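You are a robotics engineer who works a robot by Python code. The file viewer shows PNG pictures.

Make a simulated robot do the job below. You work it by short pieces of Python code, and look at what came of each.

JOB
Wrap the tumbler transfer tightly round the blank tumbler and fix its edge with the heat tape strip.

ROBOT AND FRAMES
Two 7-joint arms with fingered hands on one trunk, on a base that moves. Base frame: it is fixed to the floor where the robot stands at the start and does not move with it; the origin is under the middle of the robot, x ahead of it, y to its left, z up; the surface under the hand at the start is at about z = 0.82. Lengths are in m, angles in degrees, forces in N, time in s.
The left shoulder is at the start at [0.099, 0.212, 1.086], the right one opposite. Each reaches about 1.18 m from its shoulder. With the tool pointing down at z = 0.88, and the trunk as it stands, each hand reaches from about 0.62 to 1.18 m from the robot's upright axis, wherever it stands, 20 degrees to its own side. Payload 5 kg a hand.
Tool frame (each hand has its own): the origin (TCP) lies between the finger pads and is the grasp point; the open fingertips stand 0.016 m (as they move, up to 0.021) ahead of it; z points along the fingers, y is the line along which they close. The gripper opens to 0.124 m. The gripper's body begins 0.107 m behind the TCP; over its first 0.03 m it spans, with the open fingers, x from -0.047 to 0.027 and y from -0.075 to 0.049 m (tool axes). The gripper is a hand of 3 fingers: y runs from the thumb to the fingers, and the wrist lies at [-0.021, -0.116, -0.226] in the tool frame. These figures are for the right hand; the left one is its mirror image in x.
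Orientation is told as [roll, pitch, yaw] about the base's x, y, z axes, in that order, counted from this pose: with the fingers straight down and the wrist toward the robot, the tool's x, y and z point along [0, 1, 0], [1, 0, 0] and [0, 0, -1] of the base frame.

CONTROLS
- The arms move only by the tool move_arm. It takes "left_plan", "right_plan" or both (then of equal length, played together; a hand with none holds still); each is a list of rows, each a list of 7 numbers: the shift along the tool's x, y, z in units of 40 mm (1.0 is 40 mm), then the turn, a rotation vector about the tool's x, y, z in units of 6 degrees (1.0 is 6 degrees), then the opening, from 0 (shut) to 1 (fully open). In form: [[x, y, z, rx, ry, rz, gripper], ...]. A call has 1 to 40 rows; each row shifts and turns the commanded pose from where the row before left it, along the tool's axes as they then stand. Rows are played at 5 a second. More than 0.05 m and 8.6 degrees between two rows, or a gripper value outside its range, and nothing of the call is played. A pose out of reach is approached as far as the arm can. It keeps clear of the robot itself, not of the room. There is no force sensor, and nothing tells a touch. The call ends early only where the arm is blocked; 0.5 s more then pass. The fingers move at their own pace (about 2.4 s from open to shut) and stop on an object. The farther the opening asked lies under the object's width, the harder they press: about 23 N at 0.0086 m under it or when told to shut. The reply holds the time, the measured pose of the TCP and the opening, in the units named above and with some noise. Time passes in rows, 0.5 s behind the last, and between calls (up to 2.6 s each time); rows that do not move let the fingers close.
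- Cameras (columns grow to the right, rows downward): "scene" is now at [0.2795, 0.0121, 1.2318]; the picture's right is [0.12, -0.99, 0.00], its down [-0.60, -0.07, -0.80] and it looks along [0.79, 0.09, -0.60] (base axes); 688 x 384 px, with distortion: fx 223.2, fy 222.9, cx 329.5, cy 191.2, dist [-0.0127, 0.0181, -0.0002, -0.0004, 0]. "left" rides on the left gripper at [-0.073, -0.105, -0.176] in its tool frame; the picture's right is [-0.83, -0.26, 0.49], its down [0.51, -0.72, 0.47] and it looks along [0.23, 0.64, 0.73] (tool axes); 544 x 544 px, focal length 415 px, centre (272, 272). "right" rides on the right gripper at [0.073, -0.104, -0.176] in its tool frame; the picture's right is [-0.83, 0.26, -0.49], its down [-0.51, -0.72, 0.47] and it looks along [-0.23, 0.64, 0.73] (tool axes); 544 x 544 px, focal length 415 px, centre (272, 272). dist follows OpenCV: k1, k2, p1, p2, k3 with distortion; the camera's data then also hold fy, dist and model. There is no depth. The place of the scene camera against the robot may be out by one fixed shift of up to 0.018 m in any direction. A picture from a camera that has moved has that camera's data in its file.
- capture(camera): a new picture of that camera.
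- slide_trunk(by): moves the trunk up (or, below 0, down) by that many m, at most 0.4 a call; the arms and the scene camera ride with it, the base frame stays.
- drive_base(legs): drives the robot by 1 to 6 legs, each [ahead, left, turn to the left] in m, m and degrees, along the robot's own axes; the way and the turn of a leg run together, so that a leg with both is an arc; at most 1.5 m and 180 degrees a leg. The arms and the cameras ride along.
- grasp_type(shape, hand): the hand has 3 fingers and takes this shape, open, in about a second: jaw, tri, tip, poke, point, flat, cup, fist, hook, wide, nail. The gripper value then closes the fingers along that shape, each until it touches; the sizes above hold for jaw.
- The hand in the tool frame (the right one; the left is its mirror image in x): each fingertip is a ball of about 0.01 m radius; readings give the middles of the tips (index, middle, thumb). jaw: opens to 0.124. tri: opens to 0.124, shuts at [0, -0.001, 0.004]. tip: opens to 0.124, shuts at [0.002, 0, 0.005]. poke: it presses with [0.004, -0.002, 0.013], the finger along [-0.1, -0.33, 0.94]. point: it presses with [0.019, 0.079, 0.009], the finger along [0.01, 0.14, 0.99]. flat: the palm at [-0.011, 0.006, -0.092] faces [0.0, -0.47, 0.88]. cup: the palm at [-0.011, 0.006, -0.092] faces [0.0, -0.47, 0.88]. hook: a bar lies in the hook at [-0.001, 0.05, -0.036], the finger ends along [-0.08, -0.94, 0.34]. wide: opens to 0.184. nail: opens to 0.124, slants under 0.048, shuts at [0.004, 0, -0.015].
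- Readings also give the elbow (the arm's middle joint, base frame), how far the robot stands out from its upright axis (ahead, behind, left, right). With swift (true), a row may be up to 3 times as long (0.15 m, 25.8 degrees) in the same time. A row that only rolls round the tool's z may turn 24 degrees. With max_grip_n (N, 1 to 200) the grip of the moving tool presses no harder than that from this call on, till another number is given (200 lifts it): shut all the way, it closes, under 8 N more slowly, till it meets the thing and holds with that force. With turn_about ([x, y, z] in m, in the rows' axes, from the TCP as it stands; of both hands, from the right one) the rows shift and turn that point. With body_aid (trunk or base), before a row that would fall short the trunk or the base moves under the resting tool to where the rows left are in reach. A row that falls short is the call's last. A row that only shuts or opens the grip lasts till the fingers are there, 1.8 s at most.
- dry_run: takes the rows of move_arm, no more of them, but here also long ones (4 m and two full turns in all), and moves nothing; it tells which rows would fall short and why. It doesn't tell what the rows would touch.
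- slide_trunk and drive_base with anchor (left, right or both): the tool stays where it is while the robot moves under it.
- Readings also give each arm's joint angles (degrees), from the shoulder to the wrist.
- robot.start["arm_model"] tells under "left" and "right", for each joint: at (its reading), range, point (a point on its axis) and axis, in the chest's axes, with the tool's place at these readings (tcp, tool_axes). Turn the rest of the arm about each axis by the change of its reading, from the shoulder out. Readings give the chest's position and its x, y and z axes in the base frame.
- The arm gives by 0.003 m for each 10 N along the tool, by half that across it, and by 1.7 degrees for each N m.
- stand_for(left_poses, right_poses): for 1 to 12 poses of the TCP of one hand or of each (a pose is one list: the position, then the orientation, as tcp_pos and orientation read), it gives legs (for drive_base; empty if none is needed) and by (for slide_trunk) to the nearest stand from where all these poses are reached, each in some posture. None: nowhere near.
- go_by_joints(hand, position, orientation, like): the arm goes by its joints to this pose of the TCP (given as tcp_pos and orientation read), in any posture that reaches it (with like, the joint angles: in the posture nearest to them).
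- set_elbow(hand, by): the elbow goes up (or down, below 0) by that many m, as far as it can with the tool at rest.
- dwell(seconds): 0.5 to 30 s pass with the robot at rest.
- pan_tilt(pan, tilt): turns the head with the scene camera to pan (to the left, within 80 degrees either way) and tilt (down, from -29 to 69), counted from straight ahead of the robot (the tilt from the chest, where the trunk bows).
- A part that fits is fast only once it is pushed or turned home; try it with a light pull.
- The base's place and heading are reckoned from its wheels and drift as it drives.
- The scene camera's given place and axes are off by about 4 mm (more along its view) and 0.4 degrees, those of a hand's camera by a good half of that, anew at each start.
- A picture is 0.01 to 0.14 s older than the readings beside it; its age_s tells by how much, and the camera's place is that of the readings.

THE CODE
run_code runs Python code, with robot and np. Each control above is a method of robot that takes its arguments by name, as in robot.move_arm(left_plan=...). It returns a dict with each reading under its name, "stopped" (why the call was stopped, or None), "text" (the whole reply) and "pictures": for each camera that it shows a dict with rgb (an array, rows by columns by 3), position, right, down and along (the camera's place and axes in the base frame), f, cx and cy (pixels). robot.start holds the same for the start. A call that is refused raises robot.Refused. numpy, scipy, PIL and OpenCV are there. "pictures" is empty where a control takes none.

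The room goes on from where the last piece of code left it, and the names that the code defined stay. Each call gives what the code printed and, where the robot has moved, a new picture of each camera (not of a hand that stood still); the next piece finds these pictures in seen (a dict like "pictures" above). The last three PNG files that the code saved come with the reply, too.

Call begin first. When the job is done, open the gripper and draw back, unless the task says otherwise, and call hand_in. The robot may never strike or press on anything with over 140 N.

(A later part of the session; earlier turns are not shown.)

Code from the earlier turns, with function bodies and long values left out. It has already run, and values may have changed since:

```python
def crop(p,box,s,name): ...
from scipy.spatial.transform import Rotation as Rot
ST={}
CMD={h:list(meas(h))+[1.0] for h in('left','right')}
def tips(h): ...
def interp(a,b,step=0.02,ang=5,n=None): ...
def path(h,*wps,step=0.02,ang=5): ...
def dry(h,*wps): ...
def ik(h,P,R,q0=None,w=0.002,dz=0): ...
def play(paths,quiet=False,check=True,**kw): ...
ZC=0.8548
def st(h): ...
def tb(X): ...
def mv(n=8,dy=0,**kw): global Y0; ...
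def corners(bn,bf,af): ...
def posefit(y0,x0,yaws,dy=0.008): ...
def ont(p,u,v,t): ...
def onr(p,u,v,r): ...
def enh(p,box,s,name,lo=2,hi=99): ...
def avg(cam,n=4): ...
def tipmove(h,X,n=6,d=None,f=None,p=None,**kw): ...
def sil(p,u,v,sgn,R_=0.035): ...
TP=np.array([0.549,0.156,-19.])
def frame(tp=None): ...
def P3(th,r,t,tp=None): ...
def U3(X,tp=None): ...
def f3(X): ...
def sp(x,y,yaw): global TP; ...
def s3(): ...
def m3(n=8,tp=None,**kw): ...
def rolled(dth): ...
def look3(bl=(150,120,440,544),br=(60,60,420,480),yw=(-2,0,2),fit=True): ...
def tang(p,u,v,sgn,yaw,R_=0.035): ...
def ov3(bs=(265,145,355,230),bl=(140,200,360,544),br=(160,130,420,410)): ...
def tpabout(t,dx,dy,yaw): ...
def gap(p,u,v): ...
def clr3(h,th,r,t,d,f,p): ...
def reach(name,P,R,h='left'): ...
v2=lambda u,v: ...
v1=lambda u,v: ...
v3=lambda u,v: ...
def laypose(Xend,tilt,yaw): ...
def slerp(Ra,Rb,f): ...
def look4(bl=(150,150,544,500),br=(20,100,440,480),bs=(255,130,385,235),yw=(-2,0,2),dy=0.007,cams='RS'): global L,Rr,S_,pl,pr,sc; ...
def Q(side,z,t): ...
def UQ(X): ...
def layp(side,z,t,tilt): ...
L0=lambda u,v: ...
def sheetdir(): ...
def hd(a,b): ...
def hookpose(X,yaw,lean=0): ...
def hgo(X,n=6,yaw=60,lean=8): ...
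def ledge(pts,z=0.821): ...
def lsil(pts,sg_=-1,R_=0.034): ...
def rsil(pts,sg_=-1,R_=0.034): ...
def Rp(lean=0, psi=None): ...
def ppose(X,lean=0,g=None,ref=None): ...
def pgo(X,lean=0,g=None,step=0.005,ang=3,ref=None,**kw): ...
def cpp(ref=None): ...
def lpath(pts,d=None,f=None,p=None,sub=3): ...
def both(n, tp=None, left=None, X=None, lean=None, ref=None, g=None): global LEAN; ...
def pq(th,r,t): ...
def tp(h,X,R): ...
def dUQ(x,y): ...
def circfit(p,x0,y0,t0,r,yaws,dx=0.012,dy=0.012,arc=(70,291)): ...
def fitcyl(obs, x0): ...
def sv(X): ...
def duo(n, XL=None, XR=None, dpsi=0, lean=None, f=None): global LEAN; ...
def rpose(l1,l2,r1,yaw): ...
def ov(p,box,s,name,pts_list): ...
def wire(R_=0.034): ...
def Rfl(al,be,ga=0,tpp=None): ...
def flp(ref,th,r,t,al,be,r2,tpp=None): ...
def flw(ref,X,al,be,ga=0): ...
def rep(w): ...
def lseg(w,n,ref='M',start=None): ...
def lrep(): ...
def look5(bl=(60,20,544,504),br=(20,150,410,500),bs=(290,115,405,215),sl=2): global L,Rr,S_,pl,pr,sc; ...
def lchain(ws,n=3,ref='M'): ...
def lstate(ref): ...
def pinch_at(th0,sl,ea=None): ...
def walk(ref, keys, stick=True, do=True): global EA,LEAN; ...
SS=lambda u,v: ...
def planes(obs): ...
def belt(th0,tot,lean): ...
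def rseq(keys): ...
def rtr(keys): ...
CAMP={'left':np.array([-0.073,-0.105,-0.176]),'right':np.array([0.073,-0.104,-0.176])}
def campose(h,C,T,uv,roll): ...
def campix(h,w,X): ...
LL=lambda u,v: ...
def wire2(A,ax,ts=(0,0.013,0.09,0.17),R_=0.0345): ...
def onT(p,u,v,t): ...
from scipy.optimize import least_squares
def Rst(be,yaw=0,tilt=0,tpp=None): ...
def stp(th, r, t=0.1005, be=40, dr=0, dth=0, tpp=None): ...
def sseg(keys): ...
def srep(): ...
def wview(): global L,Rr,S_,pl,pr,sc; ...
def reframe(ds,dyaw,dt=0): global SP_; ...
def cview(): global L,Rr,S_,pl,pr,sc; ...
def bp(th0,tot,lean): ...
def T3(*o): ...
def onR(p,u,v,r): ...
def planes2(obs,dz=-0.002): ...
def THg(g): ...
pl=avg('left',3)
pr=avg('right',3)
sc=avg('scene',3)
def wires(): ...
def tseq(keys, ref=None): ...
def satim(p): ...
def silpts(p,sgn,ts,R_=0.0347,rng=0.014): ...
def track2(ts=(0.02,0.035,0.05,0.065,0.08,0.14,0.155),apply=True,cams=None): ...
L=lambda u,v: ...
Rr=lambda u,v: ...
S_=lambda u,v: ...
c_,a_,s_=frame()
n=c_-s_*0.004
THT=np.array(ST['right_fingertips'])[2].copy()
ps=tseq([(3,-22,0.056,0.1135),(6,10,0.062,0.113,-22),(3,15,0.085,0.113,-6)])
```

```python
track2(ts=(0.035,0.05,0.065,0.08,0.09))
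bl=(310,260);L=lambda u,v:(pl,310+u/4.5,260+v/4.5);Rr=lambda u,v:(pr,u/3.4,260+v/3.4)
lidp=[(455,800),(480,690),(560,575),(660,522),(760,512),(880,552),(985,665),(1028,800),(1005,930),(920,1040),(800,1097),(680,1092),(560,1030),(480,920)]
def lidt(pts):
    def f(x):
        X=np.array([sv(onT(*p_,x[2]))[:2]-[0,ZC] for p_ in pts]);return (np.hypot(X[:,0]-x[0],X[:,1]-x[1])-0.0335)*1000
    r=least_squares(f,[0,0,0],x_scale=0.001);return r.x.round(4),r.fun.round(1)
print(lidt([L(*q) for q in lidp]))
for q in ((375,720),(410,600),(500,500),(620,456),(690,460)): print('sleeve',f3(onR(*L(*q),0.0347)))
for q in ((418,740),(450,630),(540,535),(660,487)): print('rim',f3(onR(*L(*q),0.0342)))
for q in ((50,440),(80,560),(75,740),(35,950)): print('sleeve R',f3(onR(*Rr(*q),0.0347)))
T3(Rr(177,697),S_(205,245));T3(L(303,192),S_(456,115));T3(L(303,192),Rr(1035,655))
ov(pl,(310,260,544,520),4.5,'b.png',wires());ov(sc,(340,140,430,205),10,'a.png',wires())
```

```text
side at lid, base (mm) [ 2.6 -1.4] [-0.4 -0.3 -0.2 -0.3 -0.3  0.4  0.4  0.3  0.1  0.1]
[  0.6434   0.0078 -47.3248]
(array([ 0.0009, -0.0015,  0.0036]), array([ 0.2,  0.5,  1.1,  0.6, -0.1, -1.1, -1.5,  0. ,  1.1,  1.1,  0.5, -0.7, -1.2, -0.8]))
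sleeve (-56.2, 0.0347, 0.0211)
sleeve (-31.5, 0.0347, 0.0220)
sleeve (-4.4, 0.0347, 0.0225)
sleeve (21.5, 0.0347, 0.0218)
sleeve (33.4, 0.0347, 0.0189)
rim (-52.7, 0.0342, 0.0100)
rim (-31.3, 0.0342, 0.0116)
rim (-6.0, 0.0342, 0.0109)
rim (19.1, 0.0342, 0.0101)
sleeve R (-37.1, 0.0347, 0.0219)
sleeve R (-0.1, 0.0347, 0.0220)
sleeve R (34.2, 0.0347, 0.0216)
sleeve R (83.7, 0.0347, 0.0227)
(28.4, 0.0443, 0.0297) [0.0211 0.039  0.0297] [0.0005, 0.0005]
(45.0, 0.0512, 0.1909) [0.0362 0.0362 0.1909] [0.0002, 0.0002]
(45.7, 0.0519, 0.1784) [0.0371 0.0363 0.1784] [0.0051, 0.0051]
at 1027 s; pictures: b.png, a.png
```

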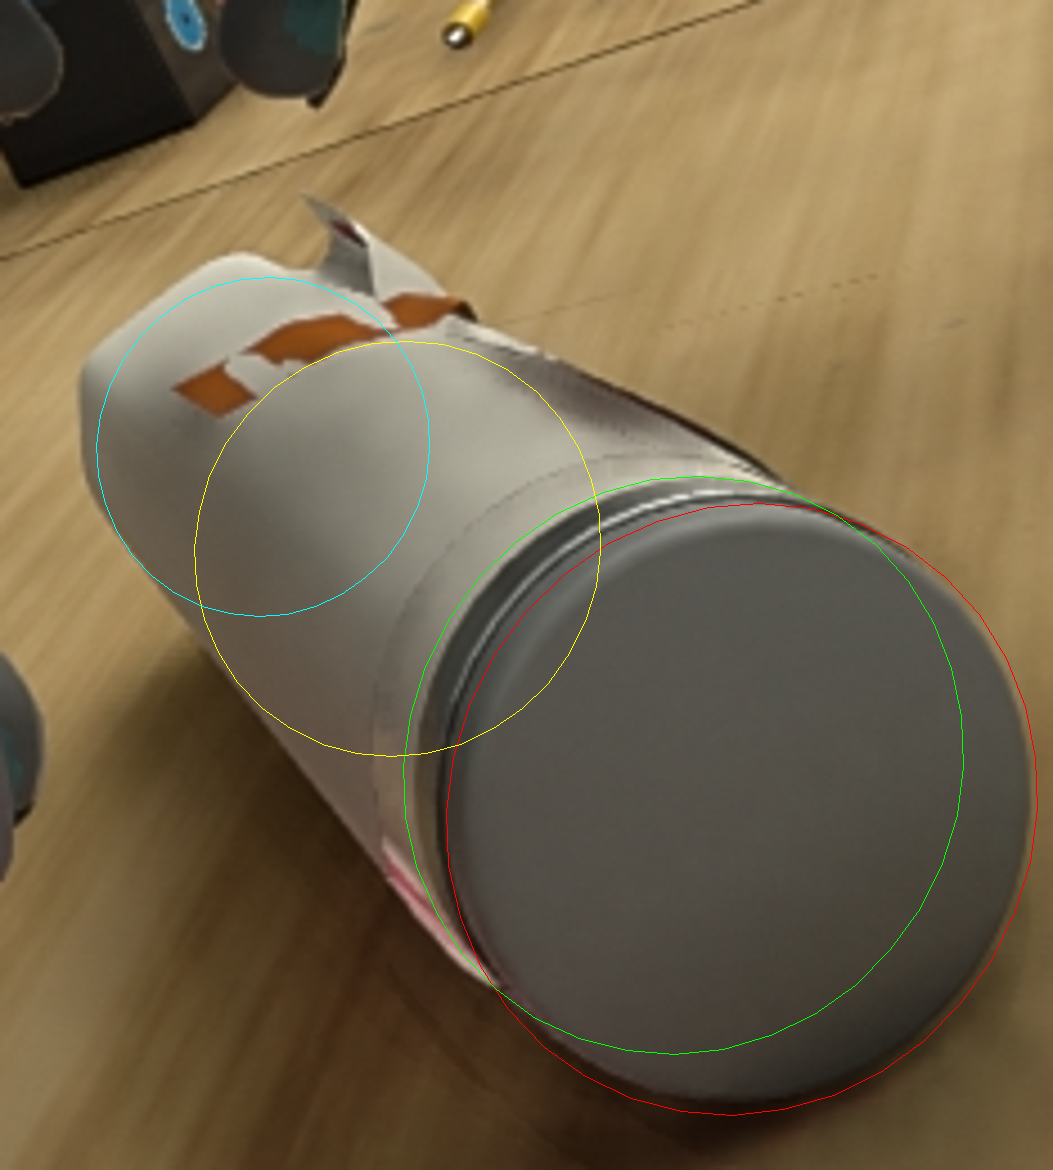

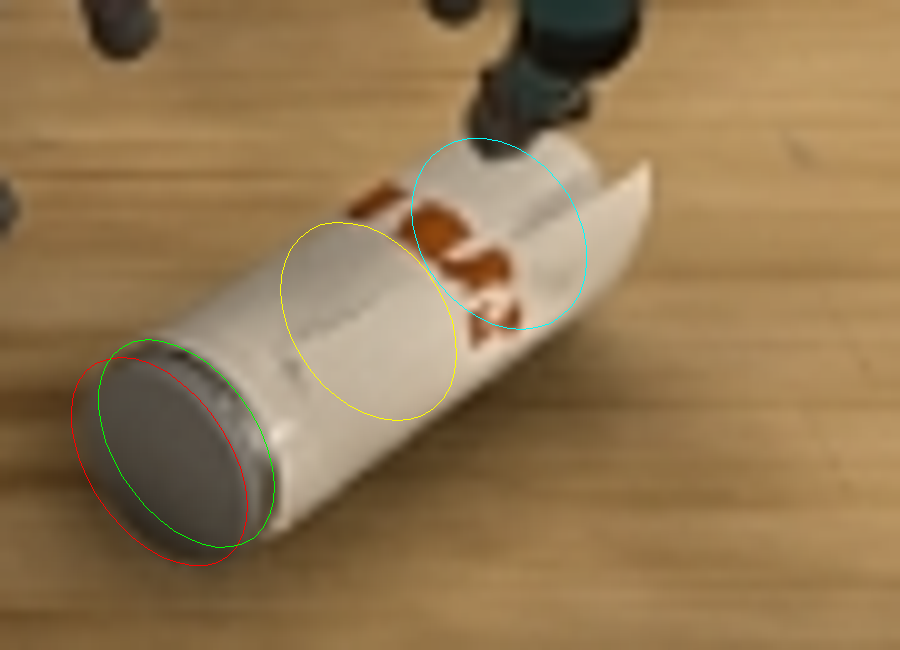

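```python
c_,a_,s_=frame();be=np.radians(44);zt=np.cos(be)*a_-np.sin(be)*np.array([0,0,1.]);yt=np.sin(be)*a_+np.cos(be)*np.array([0,0,1.]);RPU=np.stack([np.cross(yt,zt),yt,zt],1)
print(np.degrees(Rot.from_matrix(RPU@CMD['left'][1].T).magnitude()))
w1=[Q(-0.04,0.95,-0.07),CMD['left'][1],0.1];w2=[Q(0,0.91,-0.06),RPU,0.0];w3=[Q(0,0.856,-0.035),RPU,0.0]
for w in (w2,w3): q,e,ea_,pts=ik('left',w[0],w[1],q0=ST['left_joint angles']);print(q,e,pts[3:].round(3).tolist(),(w[0]+w[1]@CAMP['left']).round(3))
dry('left',w1,w2,w3)
```

```text
17.5059308493027
[ 51.  20. -22. 124.  44. -47.  -8.] 0.0 [[0.164, 0.458, 0.724], [0.275, 0.392, 0.791], [0.454, 0.245, 0.983], [0.491, 0.205, 0.977]] [0.414 0.149 0.957]
[ 49.  18. -24. 118.  44. -42. -14.] 0.0 [[0.149, 0.441, 0.713], [0.268, 0.374, 0.764], [0.471, 0.226, 0.929], [0.508, 0.186, 0.923]] [0.431 0.131 0.903]
every row is in reach
left fingertips at the last pose, as now bent (base frame): [[0.632, 0.135, 0.876], [0.616, 0.204, 0.893], [0.615, 0.178, 0.83]]
at 1027 s; pictures: scene
```

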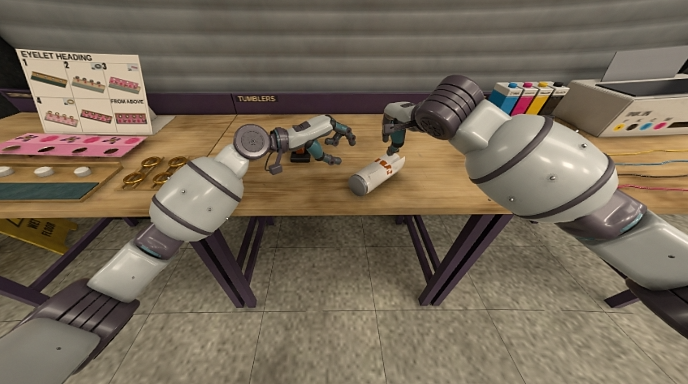

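```python
w1[2]=0.0
play({'left':path('left',w1,w2,w3,step=0.015,ang=4)},quiet=True)
print(np.array(ST['left_fingertips']),[sv(x).round(4) for x in tips('left')],ST['left_joint angles'])
look5(bl=(150,200,480,480), br=(100,260,340,480), bs=(300,120,430,215), sl=3.5);crop(pr,(0,260,360,544),3,'c.png')
```

```text
[[-0.0051  0.0061  0.0055]
 [ 0.0116 -0.0027 -0.071 ]
 [ 0.     -0.0083  0.0033]] [array([ 0.0039,  0.855 , -0.026 ]), array([-0.0122,  0.9024, -0.0869]), array([-0.0014,  0.8463, -0.0376])] [56.0, 29.0, -34.6, 118.5, 38.4, -33.4, 1.1]
at 1031 s; pictures: scene, left, a.png, b.png, c.png
```

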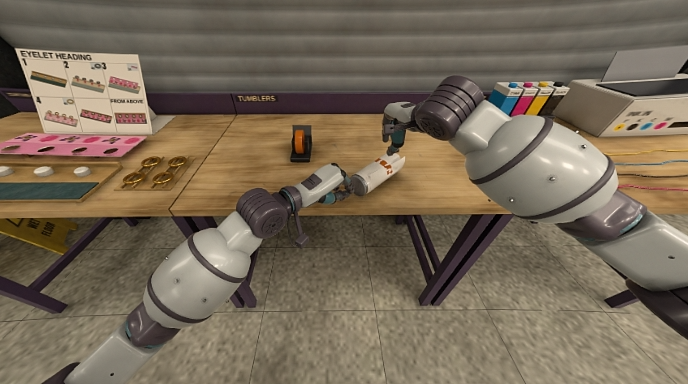

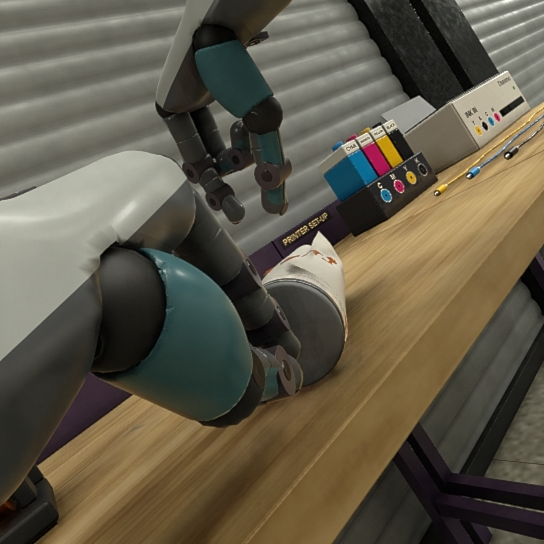

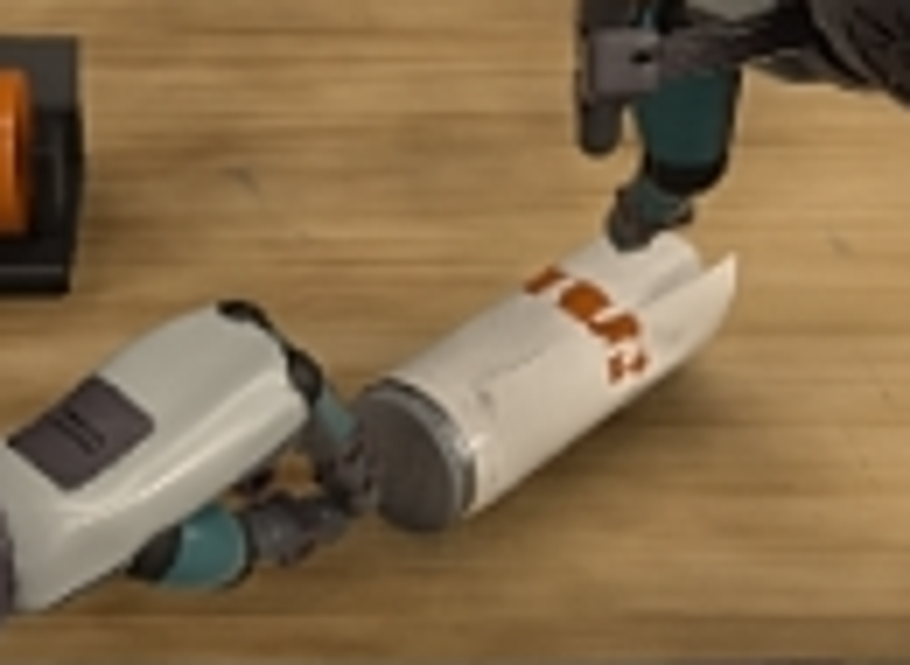

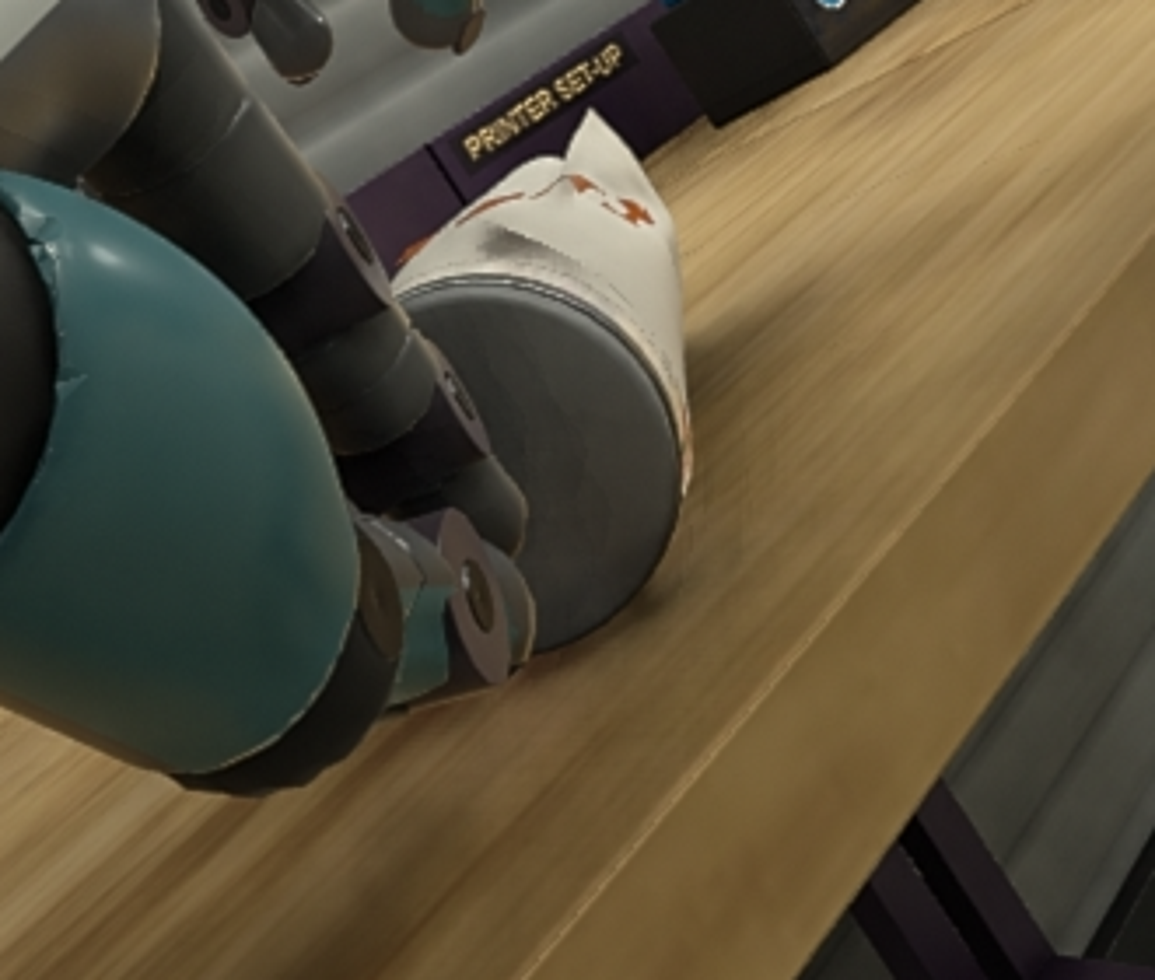

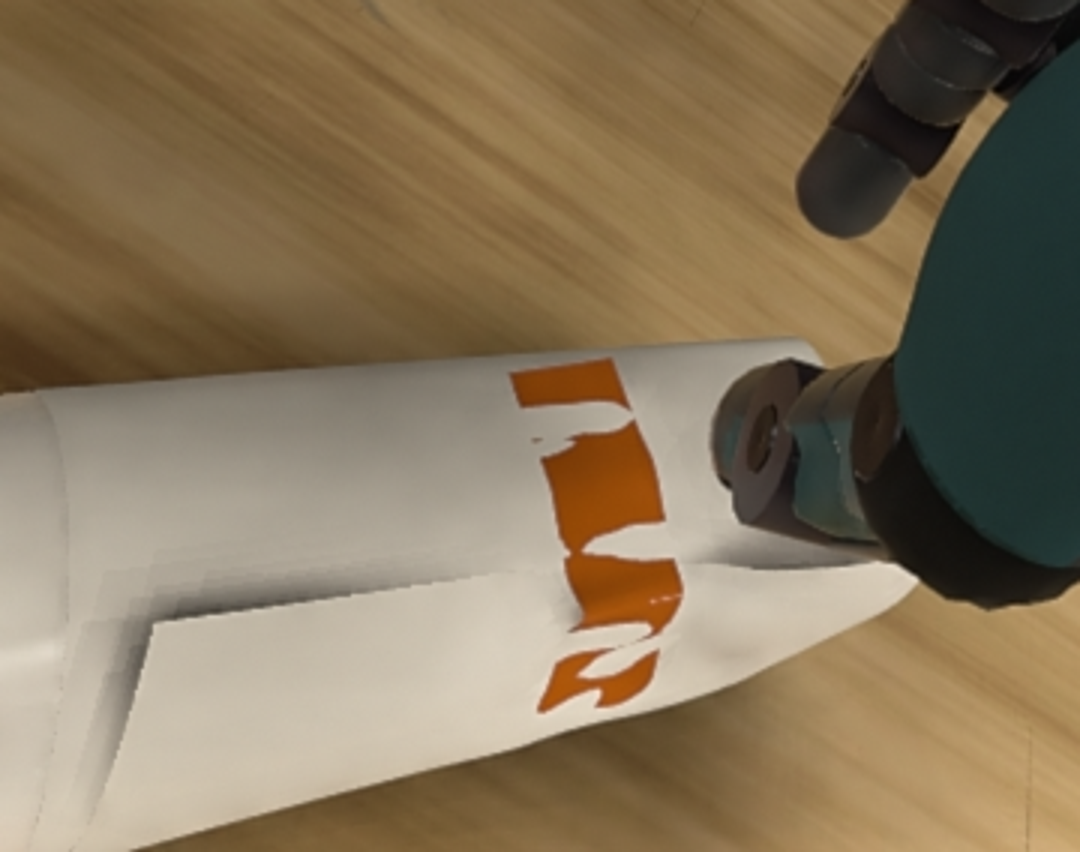

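```python
ps=tseq([(4,-4,0.056,0.114,6),(4,-4,0.0448,0.114)])
play({'right':ps},quiet=True);print('cmd',f3(CMD['right'][0]+CMD['right'][1]@THT),'meas',f3(tips('right')[2]))
pr0=avg('right',2)
play({'left':path('left',[Q(-0.003,0.856,-0.021)],step=0.005)+interp([Q(-0.003,0.856,-0.021),RPU,0.0],[Q(-0.003,0.856,-0.010),RPU,0.0],0.0015,3)},quiet=True)
print([sv(x).round(4) for x in tips('left')][0],np.array(ST['left_fingertips'])[0],f3(tips('right')[2]))
look5(bl=(150,200,480,480), br=(100,260,340,480), bs=(330,130,430,205), sl=3);crop(np.vstack([pr0['rgb'][340:544,:360],pr['rgb'][340:544,:360]]),(0,0,360,408),3,'c.png')
```

```text
cmd (-4.0, 0.0448, 0.1140) meas (-0.5, 0.0464, 0.1132)
[-0.0007  0.8573 -0.003 ] [-0.0038  0.0059  0.0044] (0.3, 0.0474, 0.1145)
at 1035 s; pictures: scene, right, left, a.png, b.png, c.png
```

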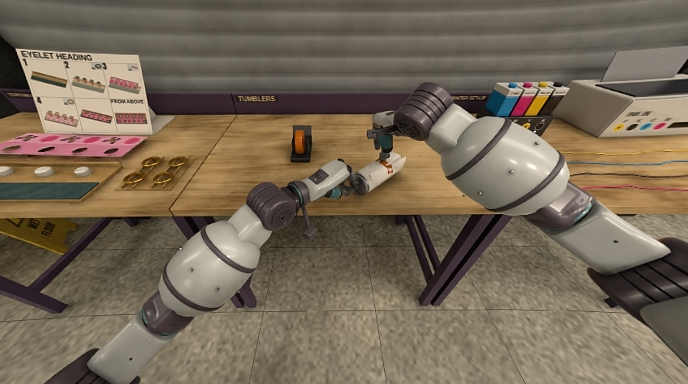

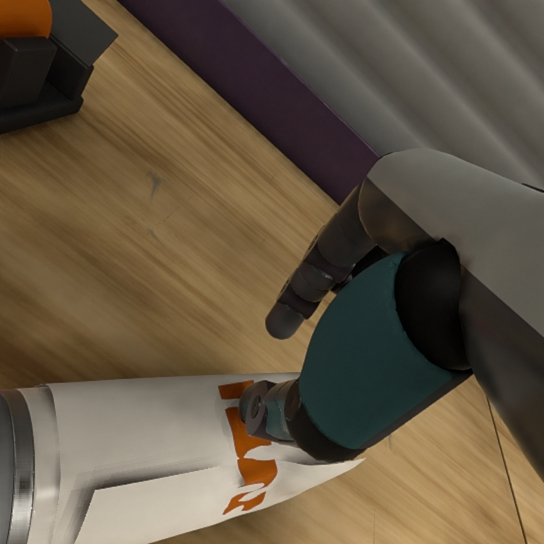

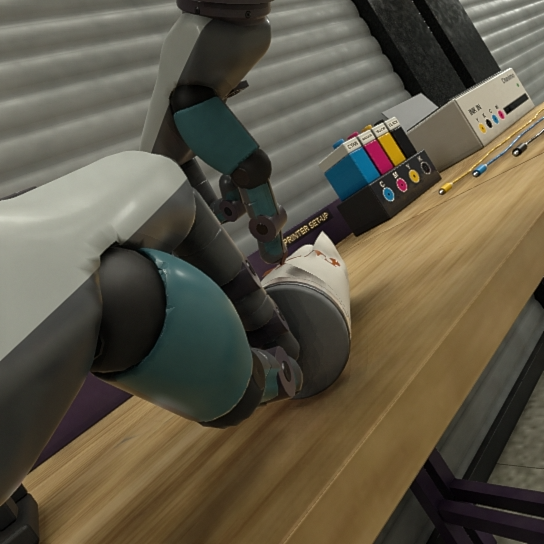

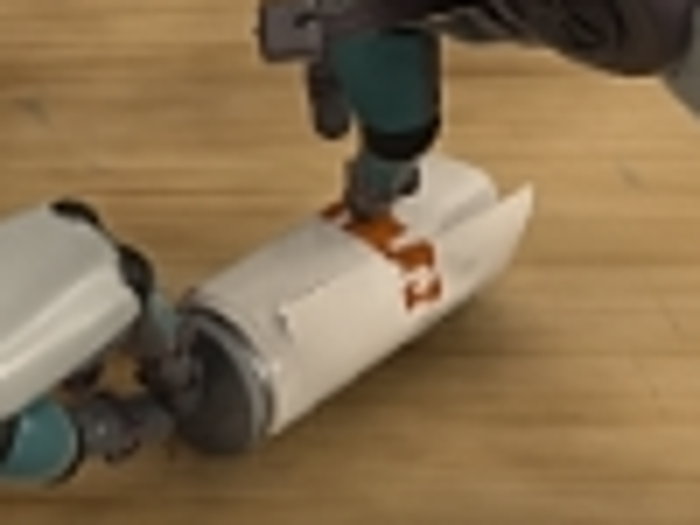

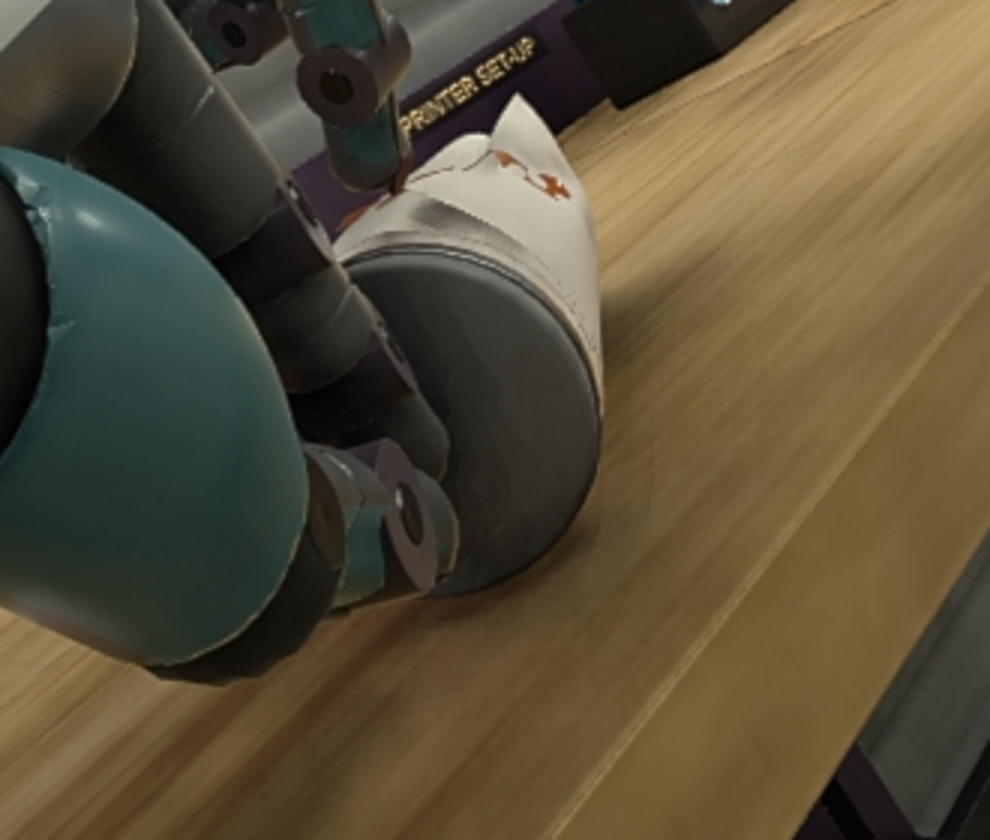

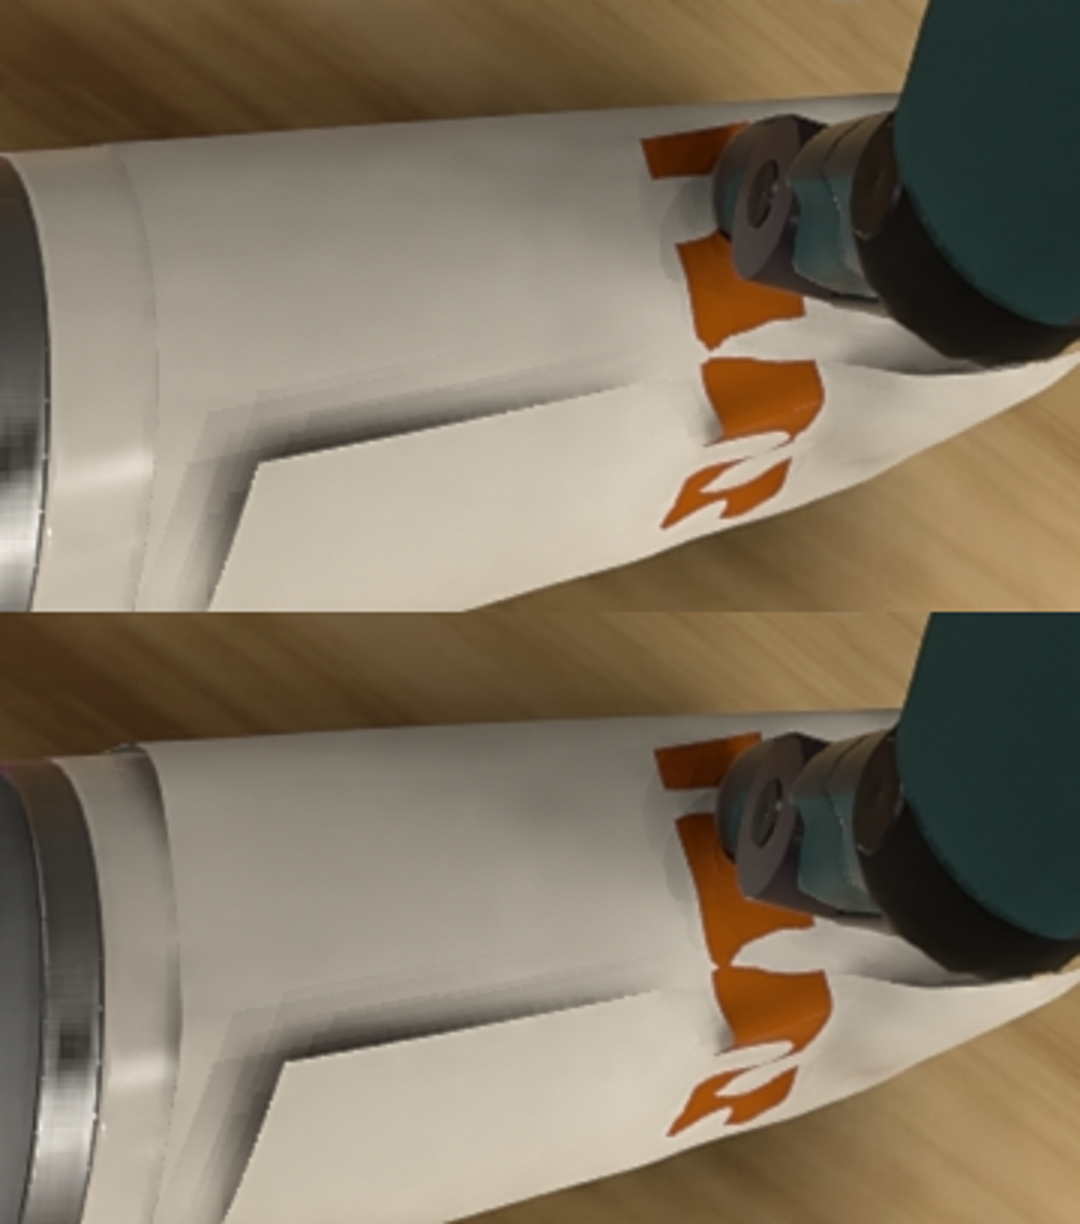

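```python
play({'right':tseq([(2,-4,0.0438,0.114)])},quiet=True)
pr0=pr
play({'left':path('left',[Q(-0.003,0.856,-0.001)],step=0.0012)},quiet=True)
print([sv(x).round(4) for x in tips('left')][0],np.array(ST['left_fingertips'])[0],f3(tips('right')[2]))
look5(bl=(150,200,480,480), br=(100,260,340,480), bs=(330,130,430,205), sl=3);crop(np.vstack([pr0['rgb'][340:544,:380],pr['rgb'][340:544,:380]]),(0,0,380,408),3,'c.png')
```

```text
[0.001  0.8561 0.0059] [-0.0052  0.0051  0.005 ] (-0.4, 0.0465, 0.1120)
at 1038 s; pictures: scene, left, a.png, b.png, c.png
```

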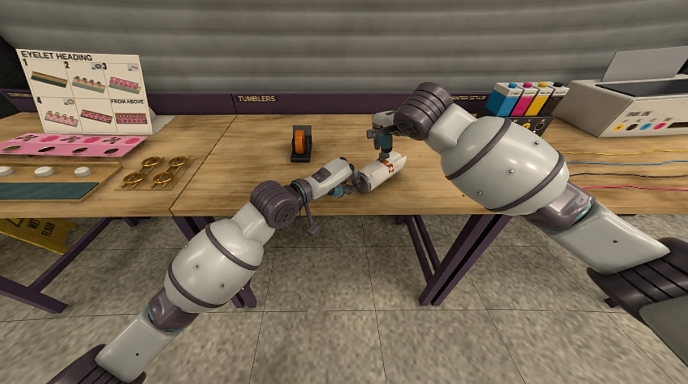

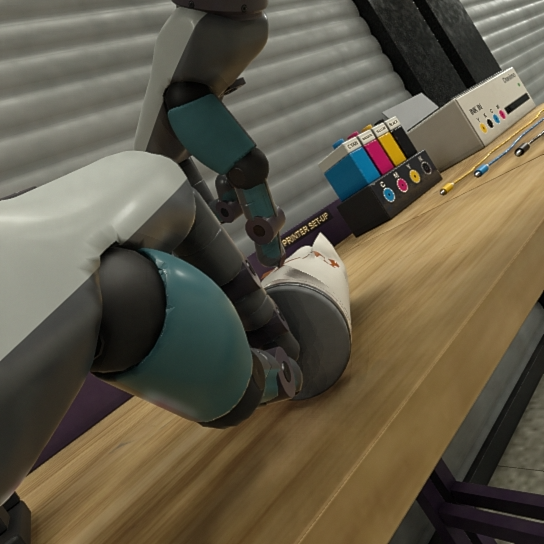

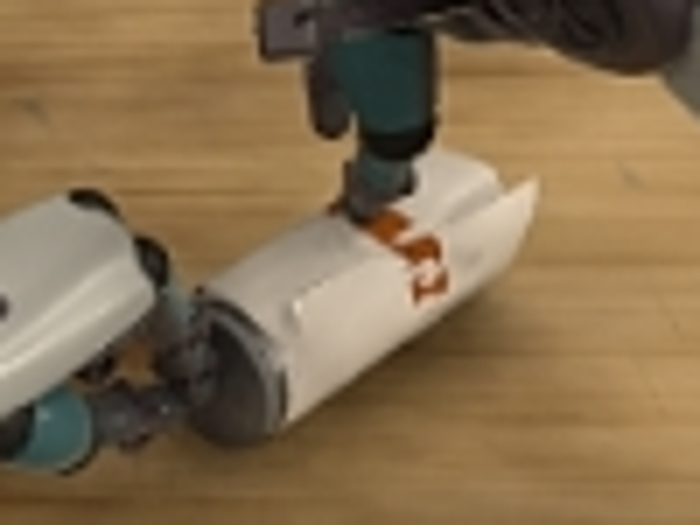

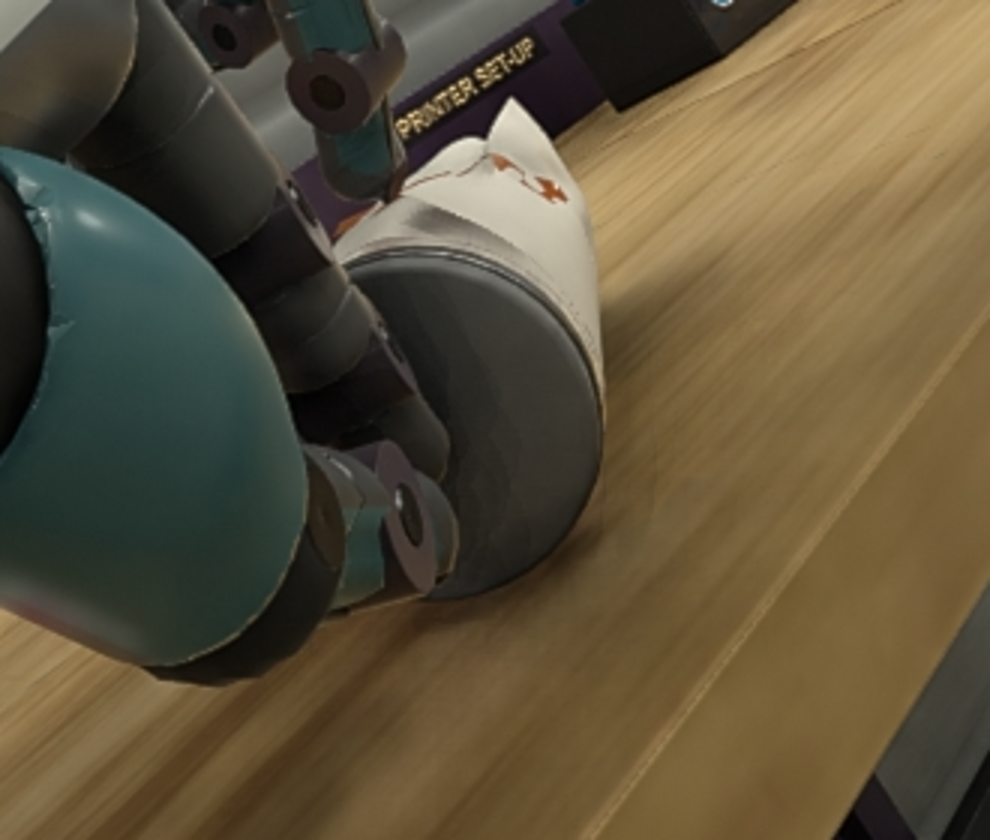

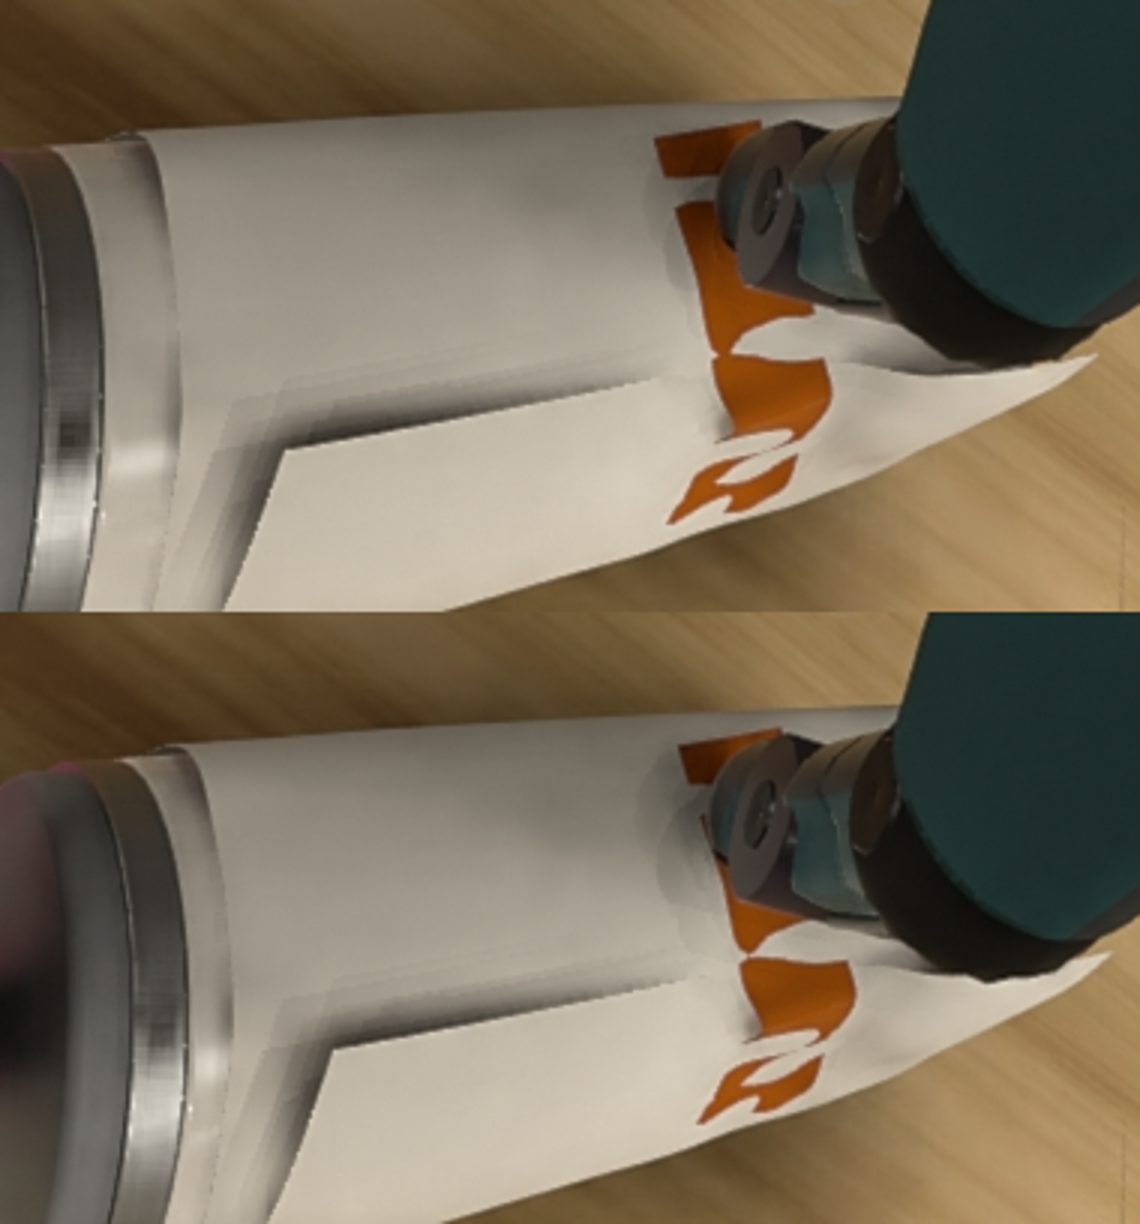

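```python
pr0=pr
play({'left':path('left',[Q(-0.003,0.856,0.011)],step=0.0012)},quiet=True)
print([sv(x).round(4) for x in tips('left')][0],np.array(ST['left_fingertips'])[0],f3(tips('right')[2]))
look5(bl=(150,200,480,480), br=(100,260,340,480), bs=(330,130,430,205), sl=3);crop(np.vstack([pr0['rgb'][340:544,:390],pr['rgb'][340:544,:390]]),(0,0,390,408),3,'c.png')
```

```text
[0.0021 0.8569 0.019 ] [-0.0052  0.0051  0.005 ] (1.1, 0.0474, 0.1152)
at 1040 s; pictures: scene, left, a.png, b.png, c.png
```

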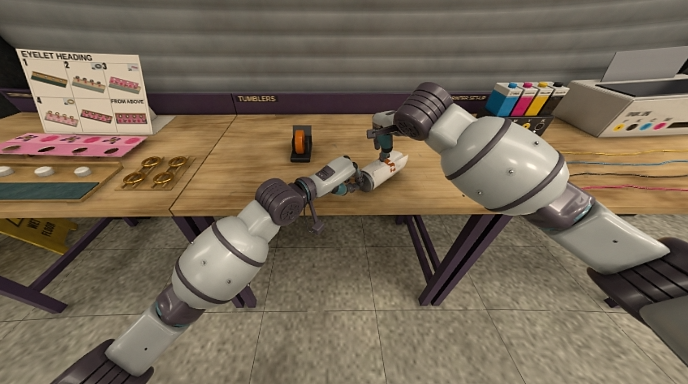

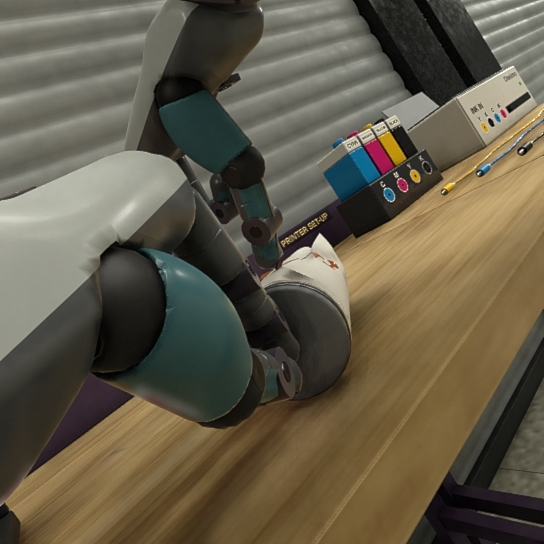

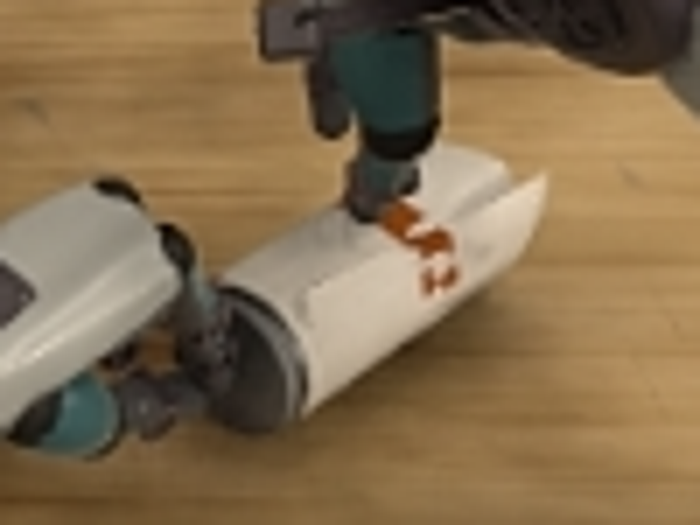

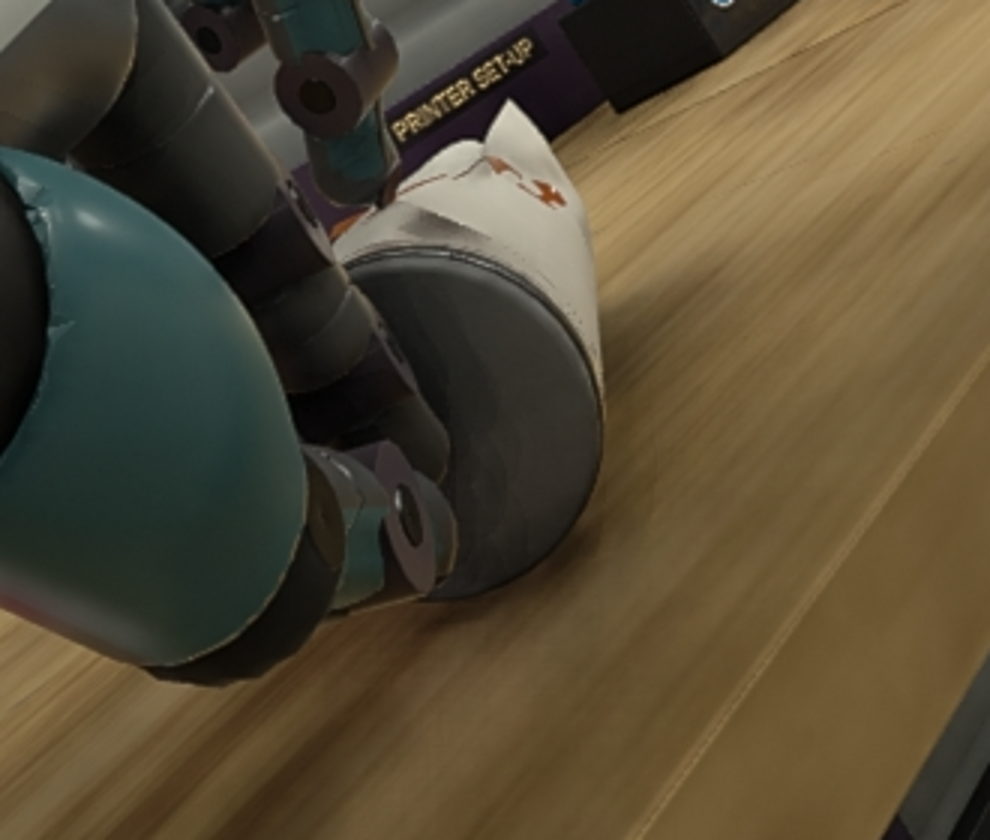

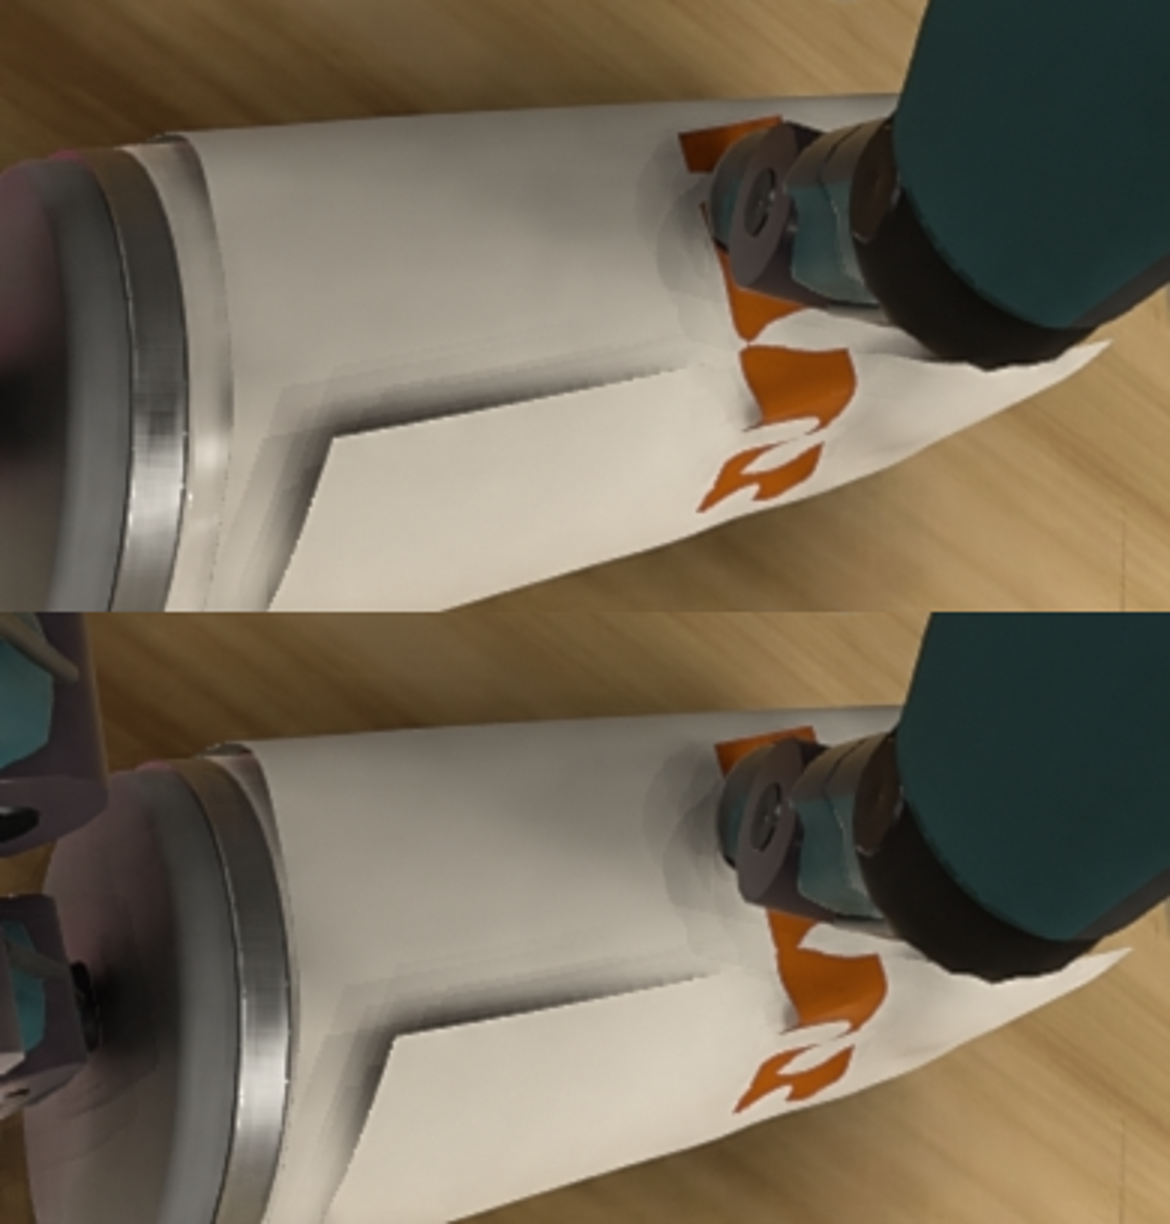

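```python
pr0=pr
play({'left':path('left',[Q(-0.003,0.856,0.022)],step=0.0012)},quiet=True)
print([sv(x).round(4) for x in tips('left')][0],np.array(ST['left_fingertips'])[0],f3(tips('right')[2]))
look5(bl=(150,200,480,480), br=(100,260,340,480), bs=(330,130,430,205), sl=3);crop(np.vstack([pr0['rgb'][340:544,:390],pr['rgb'][340:544,:390]]),(0,0,390,408),3,'c.png')
```

```text
[0.0013 0.8558 0.0286] [-0.0052  0.0051  0.005 ] (0.4, 0.0459, 0.1136)
at 1043 s; pictures: scene, left, a.png, b.png, c.png
```

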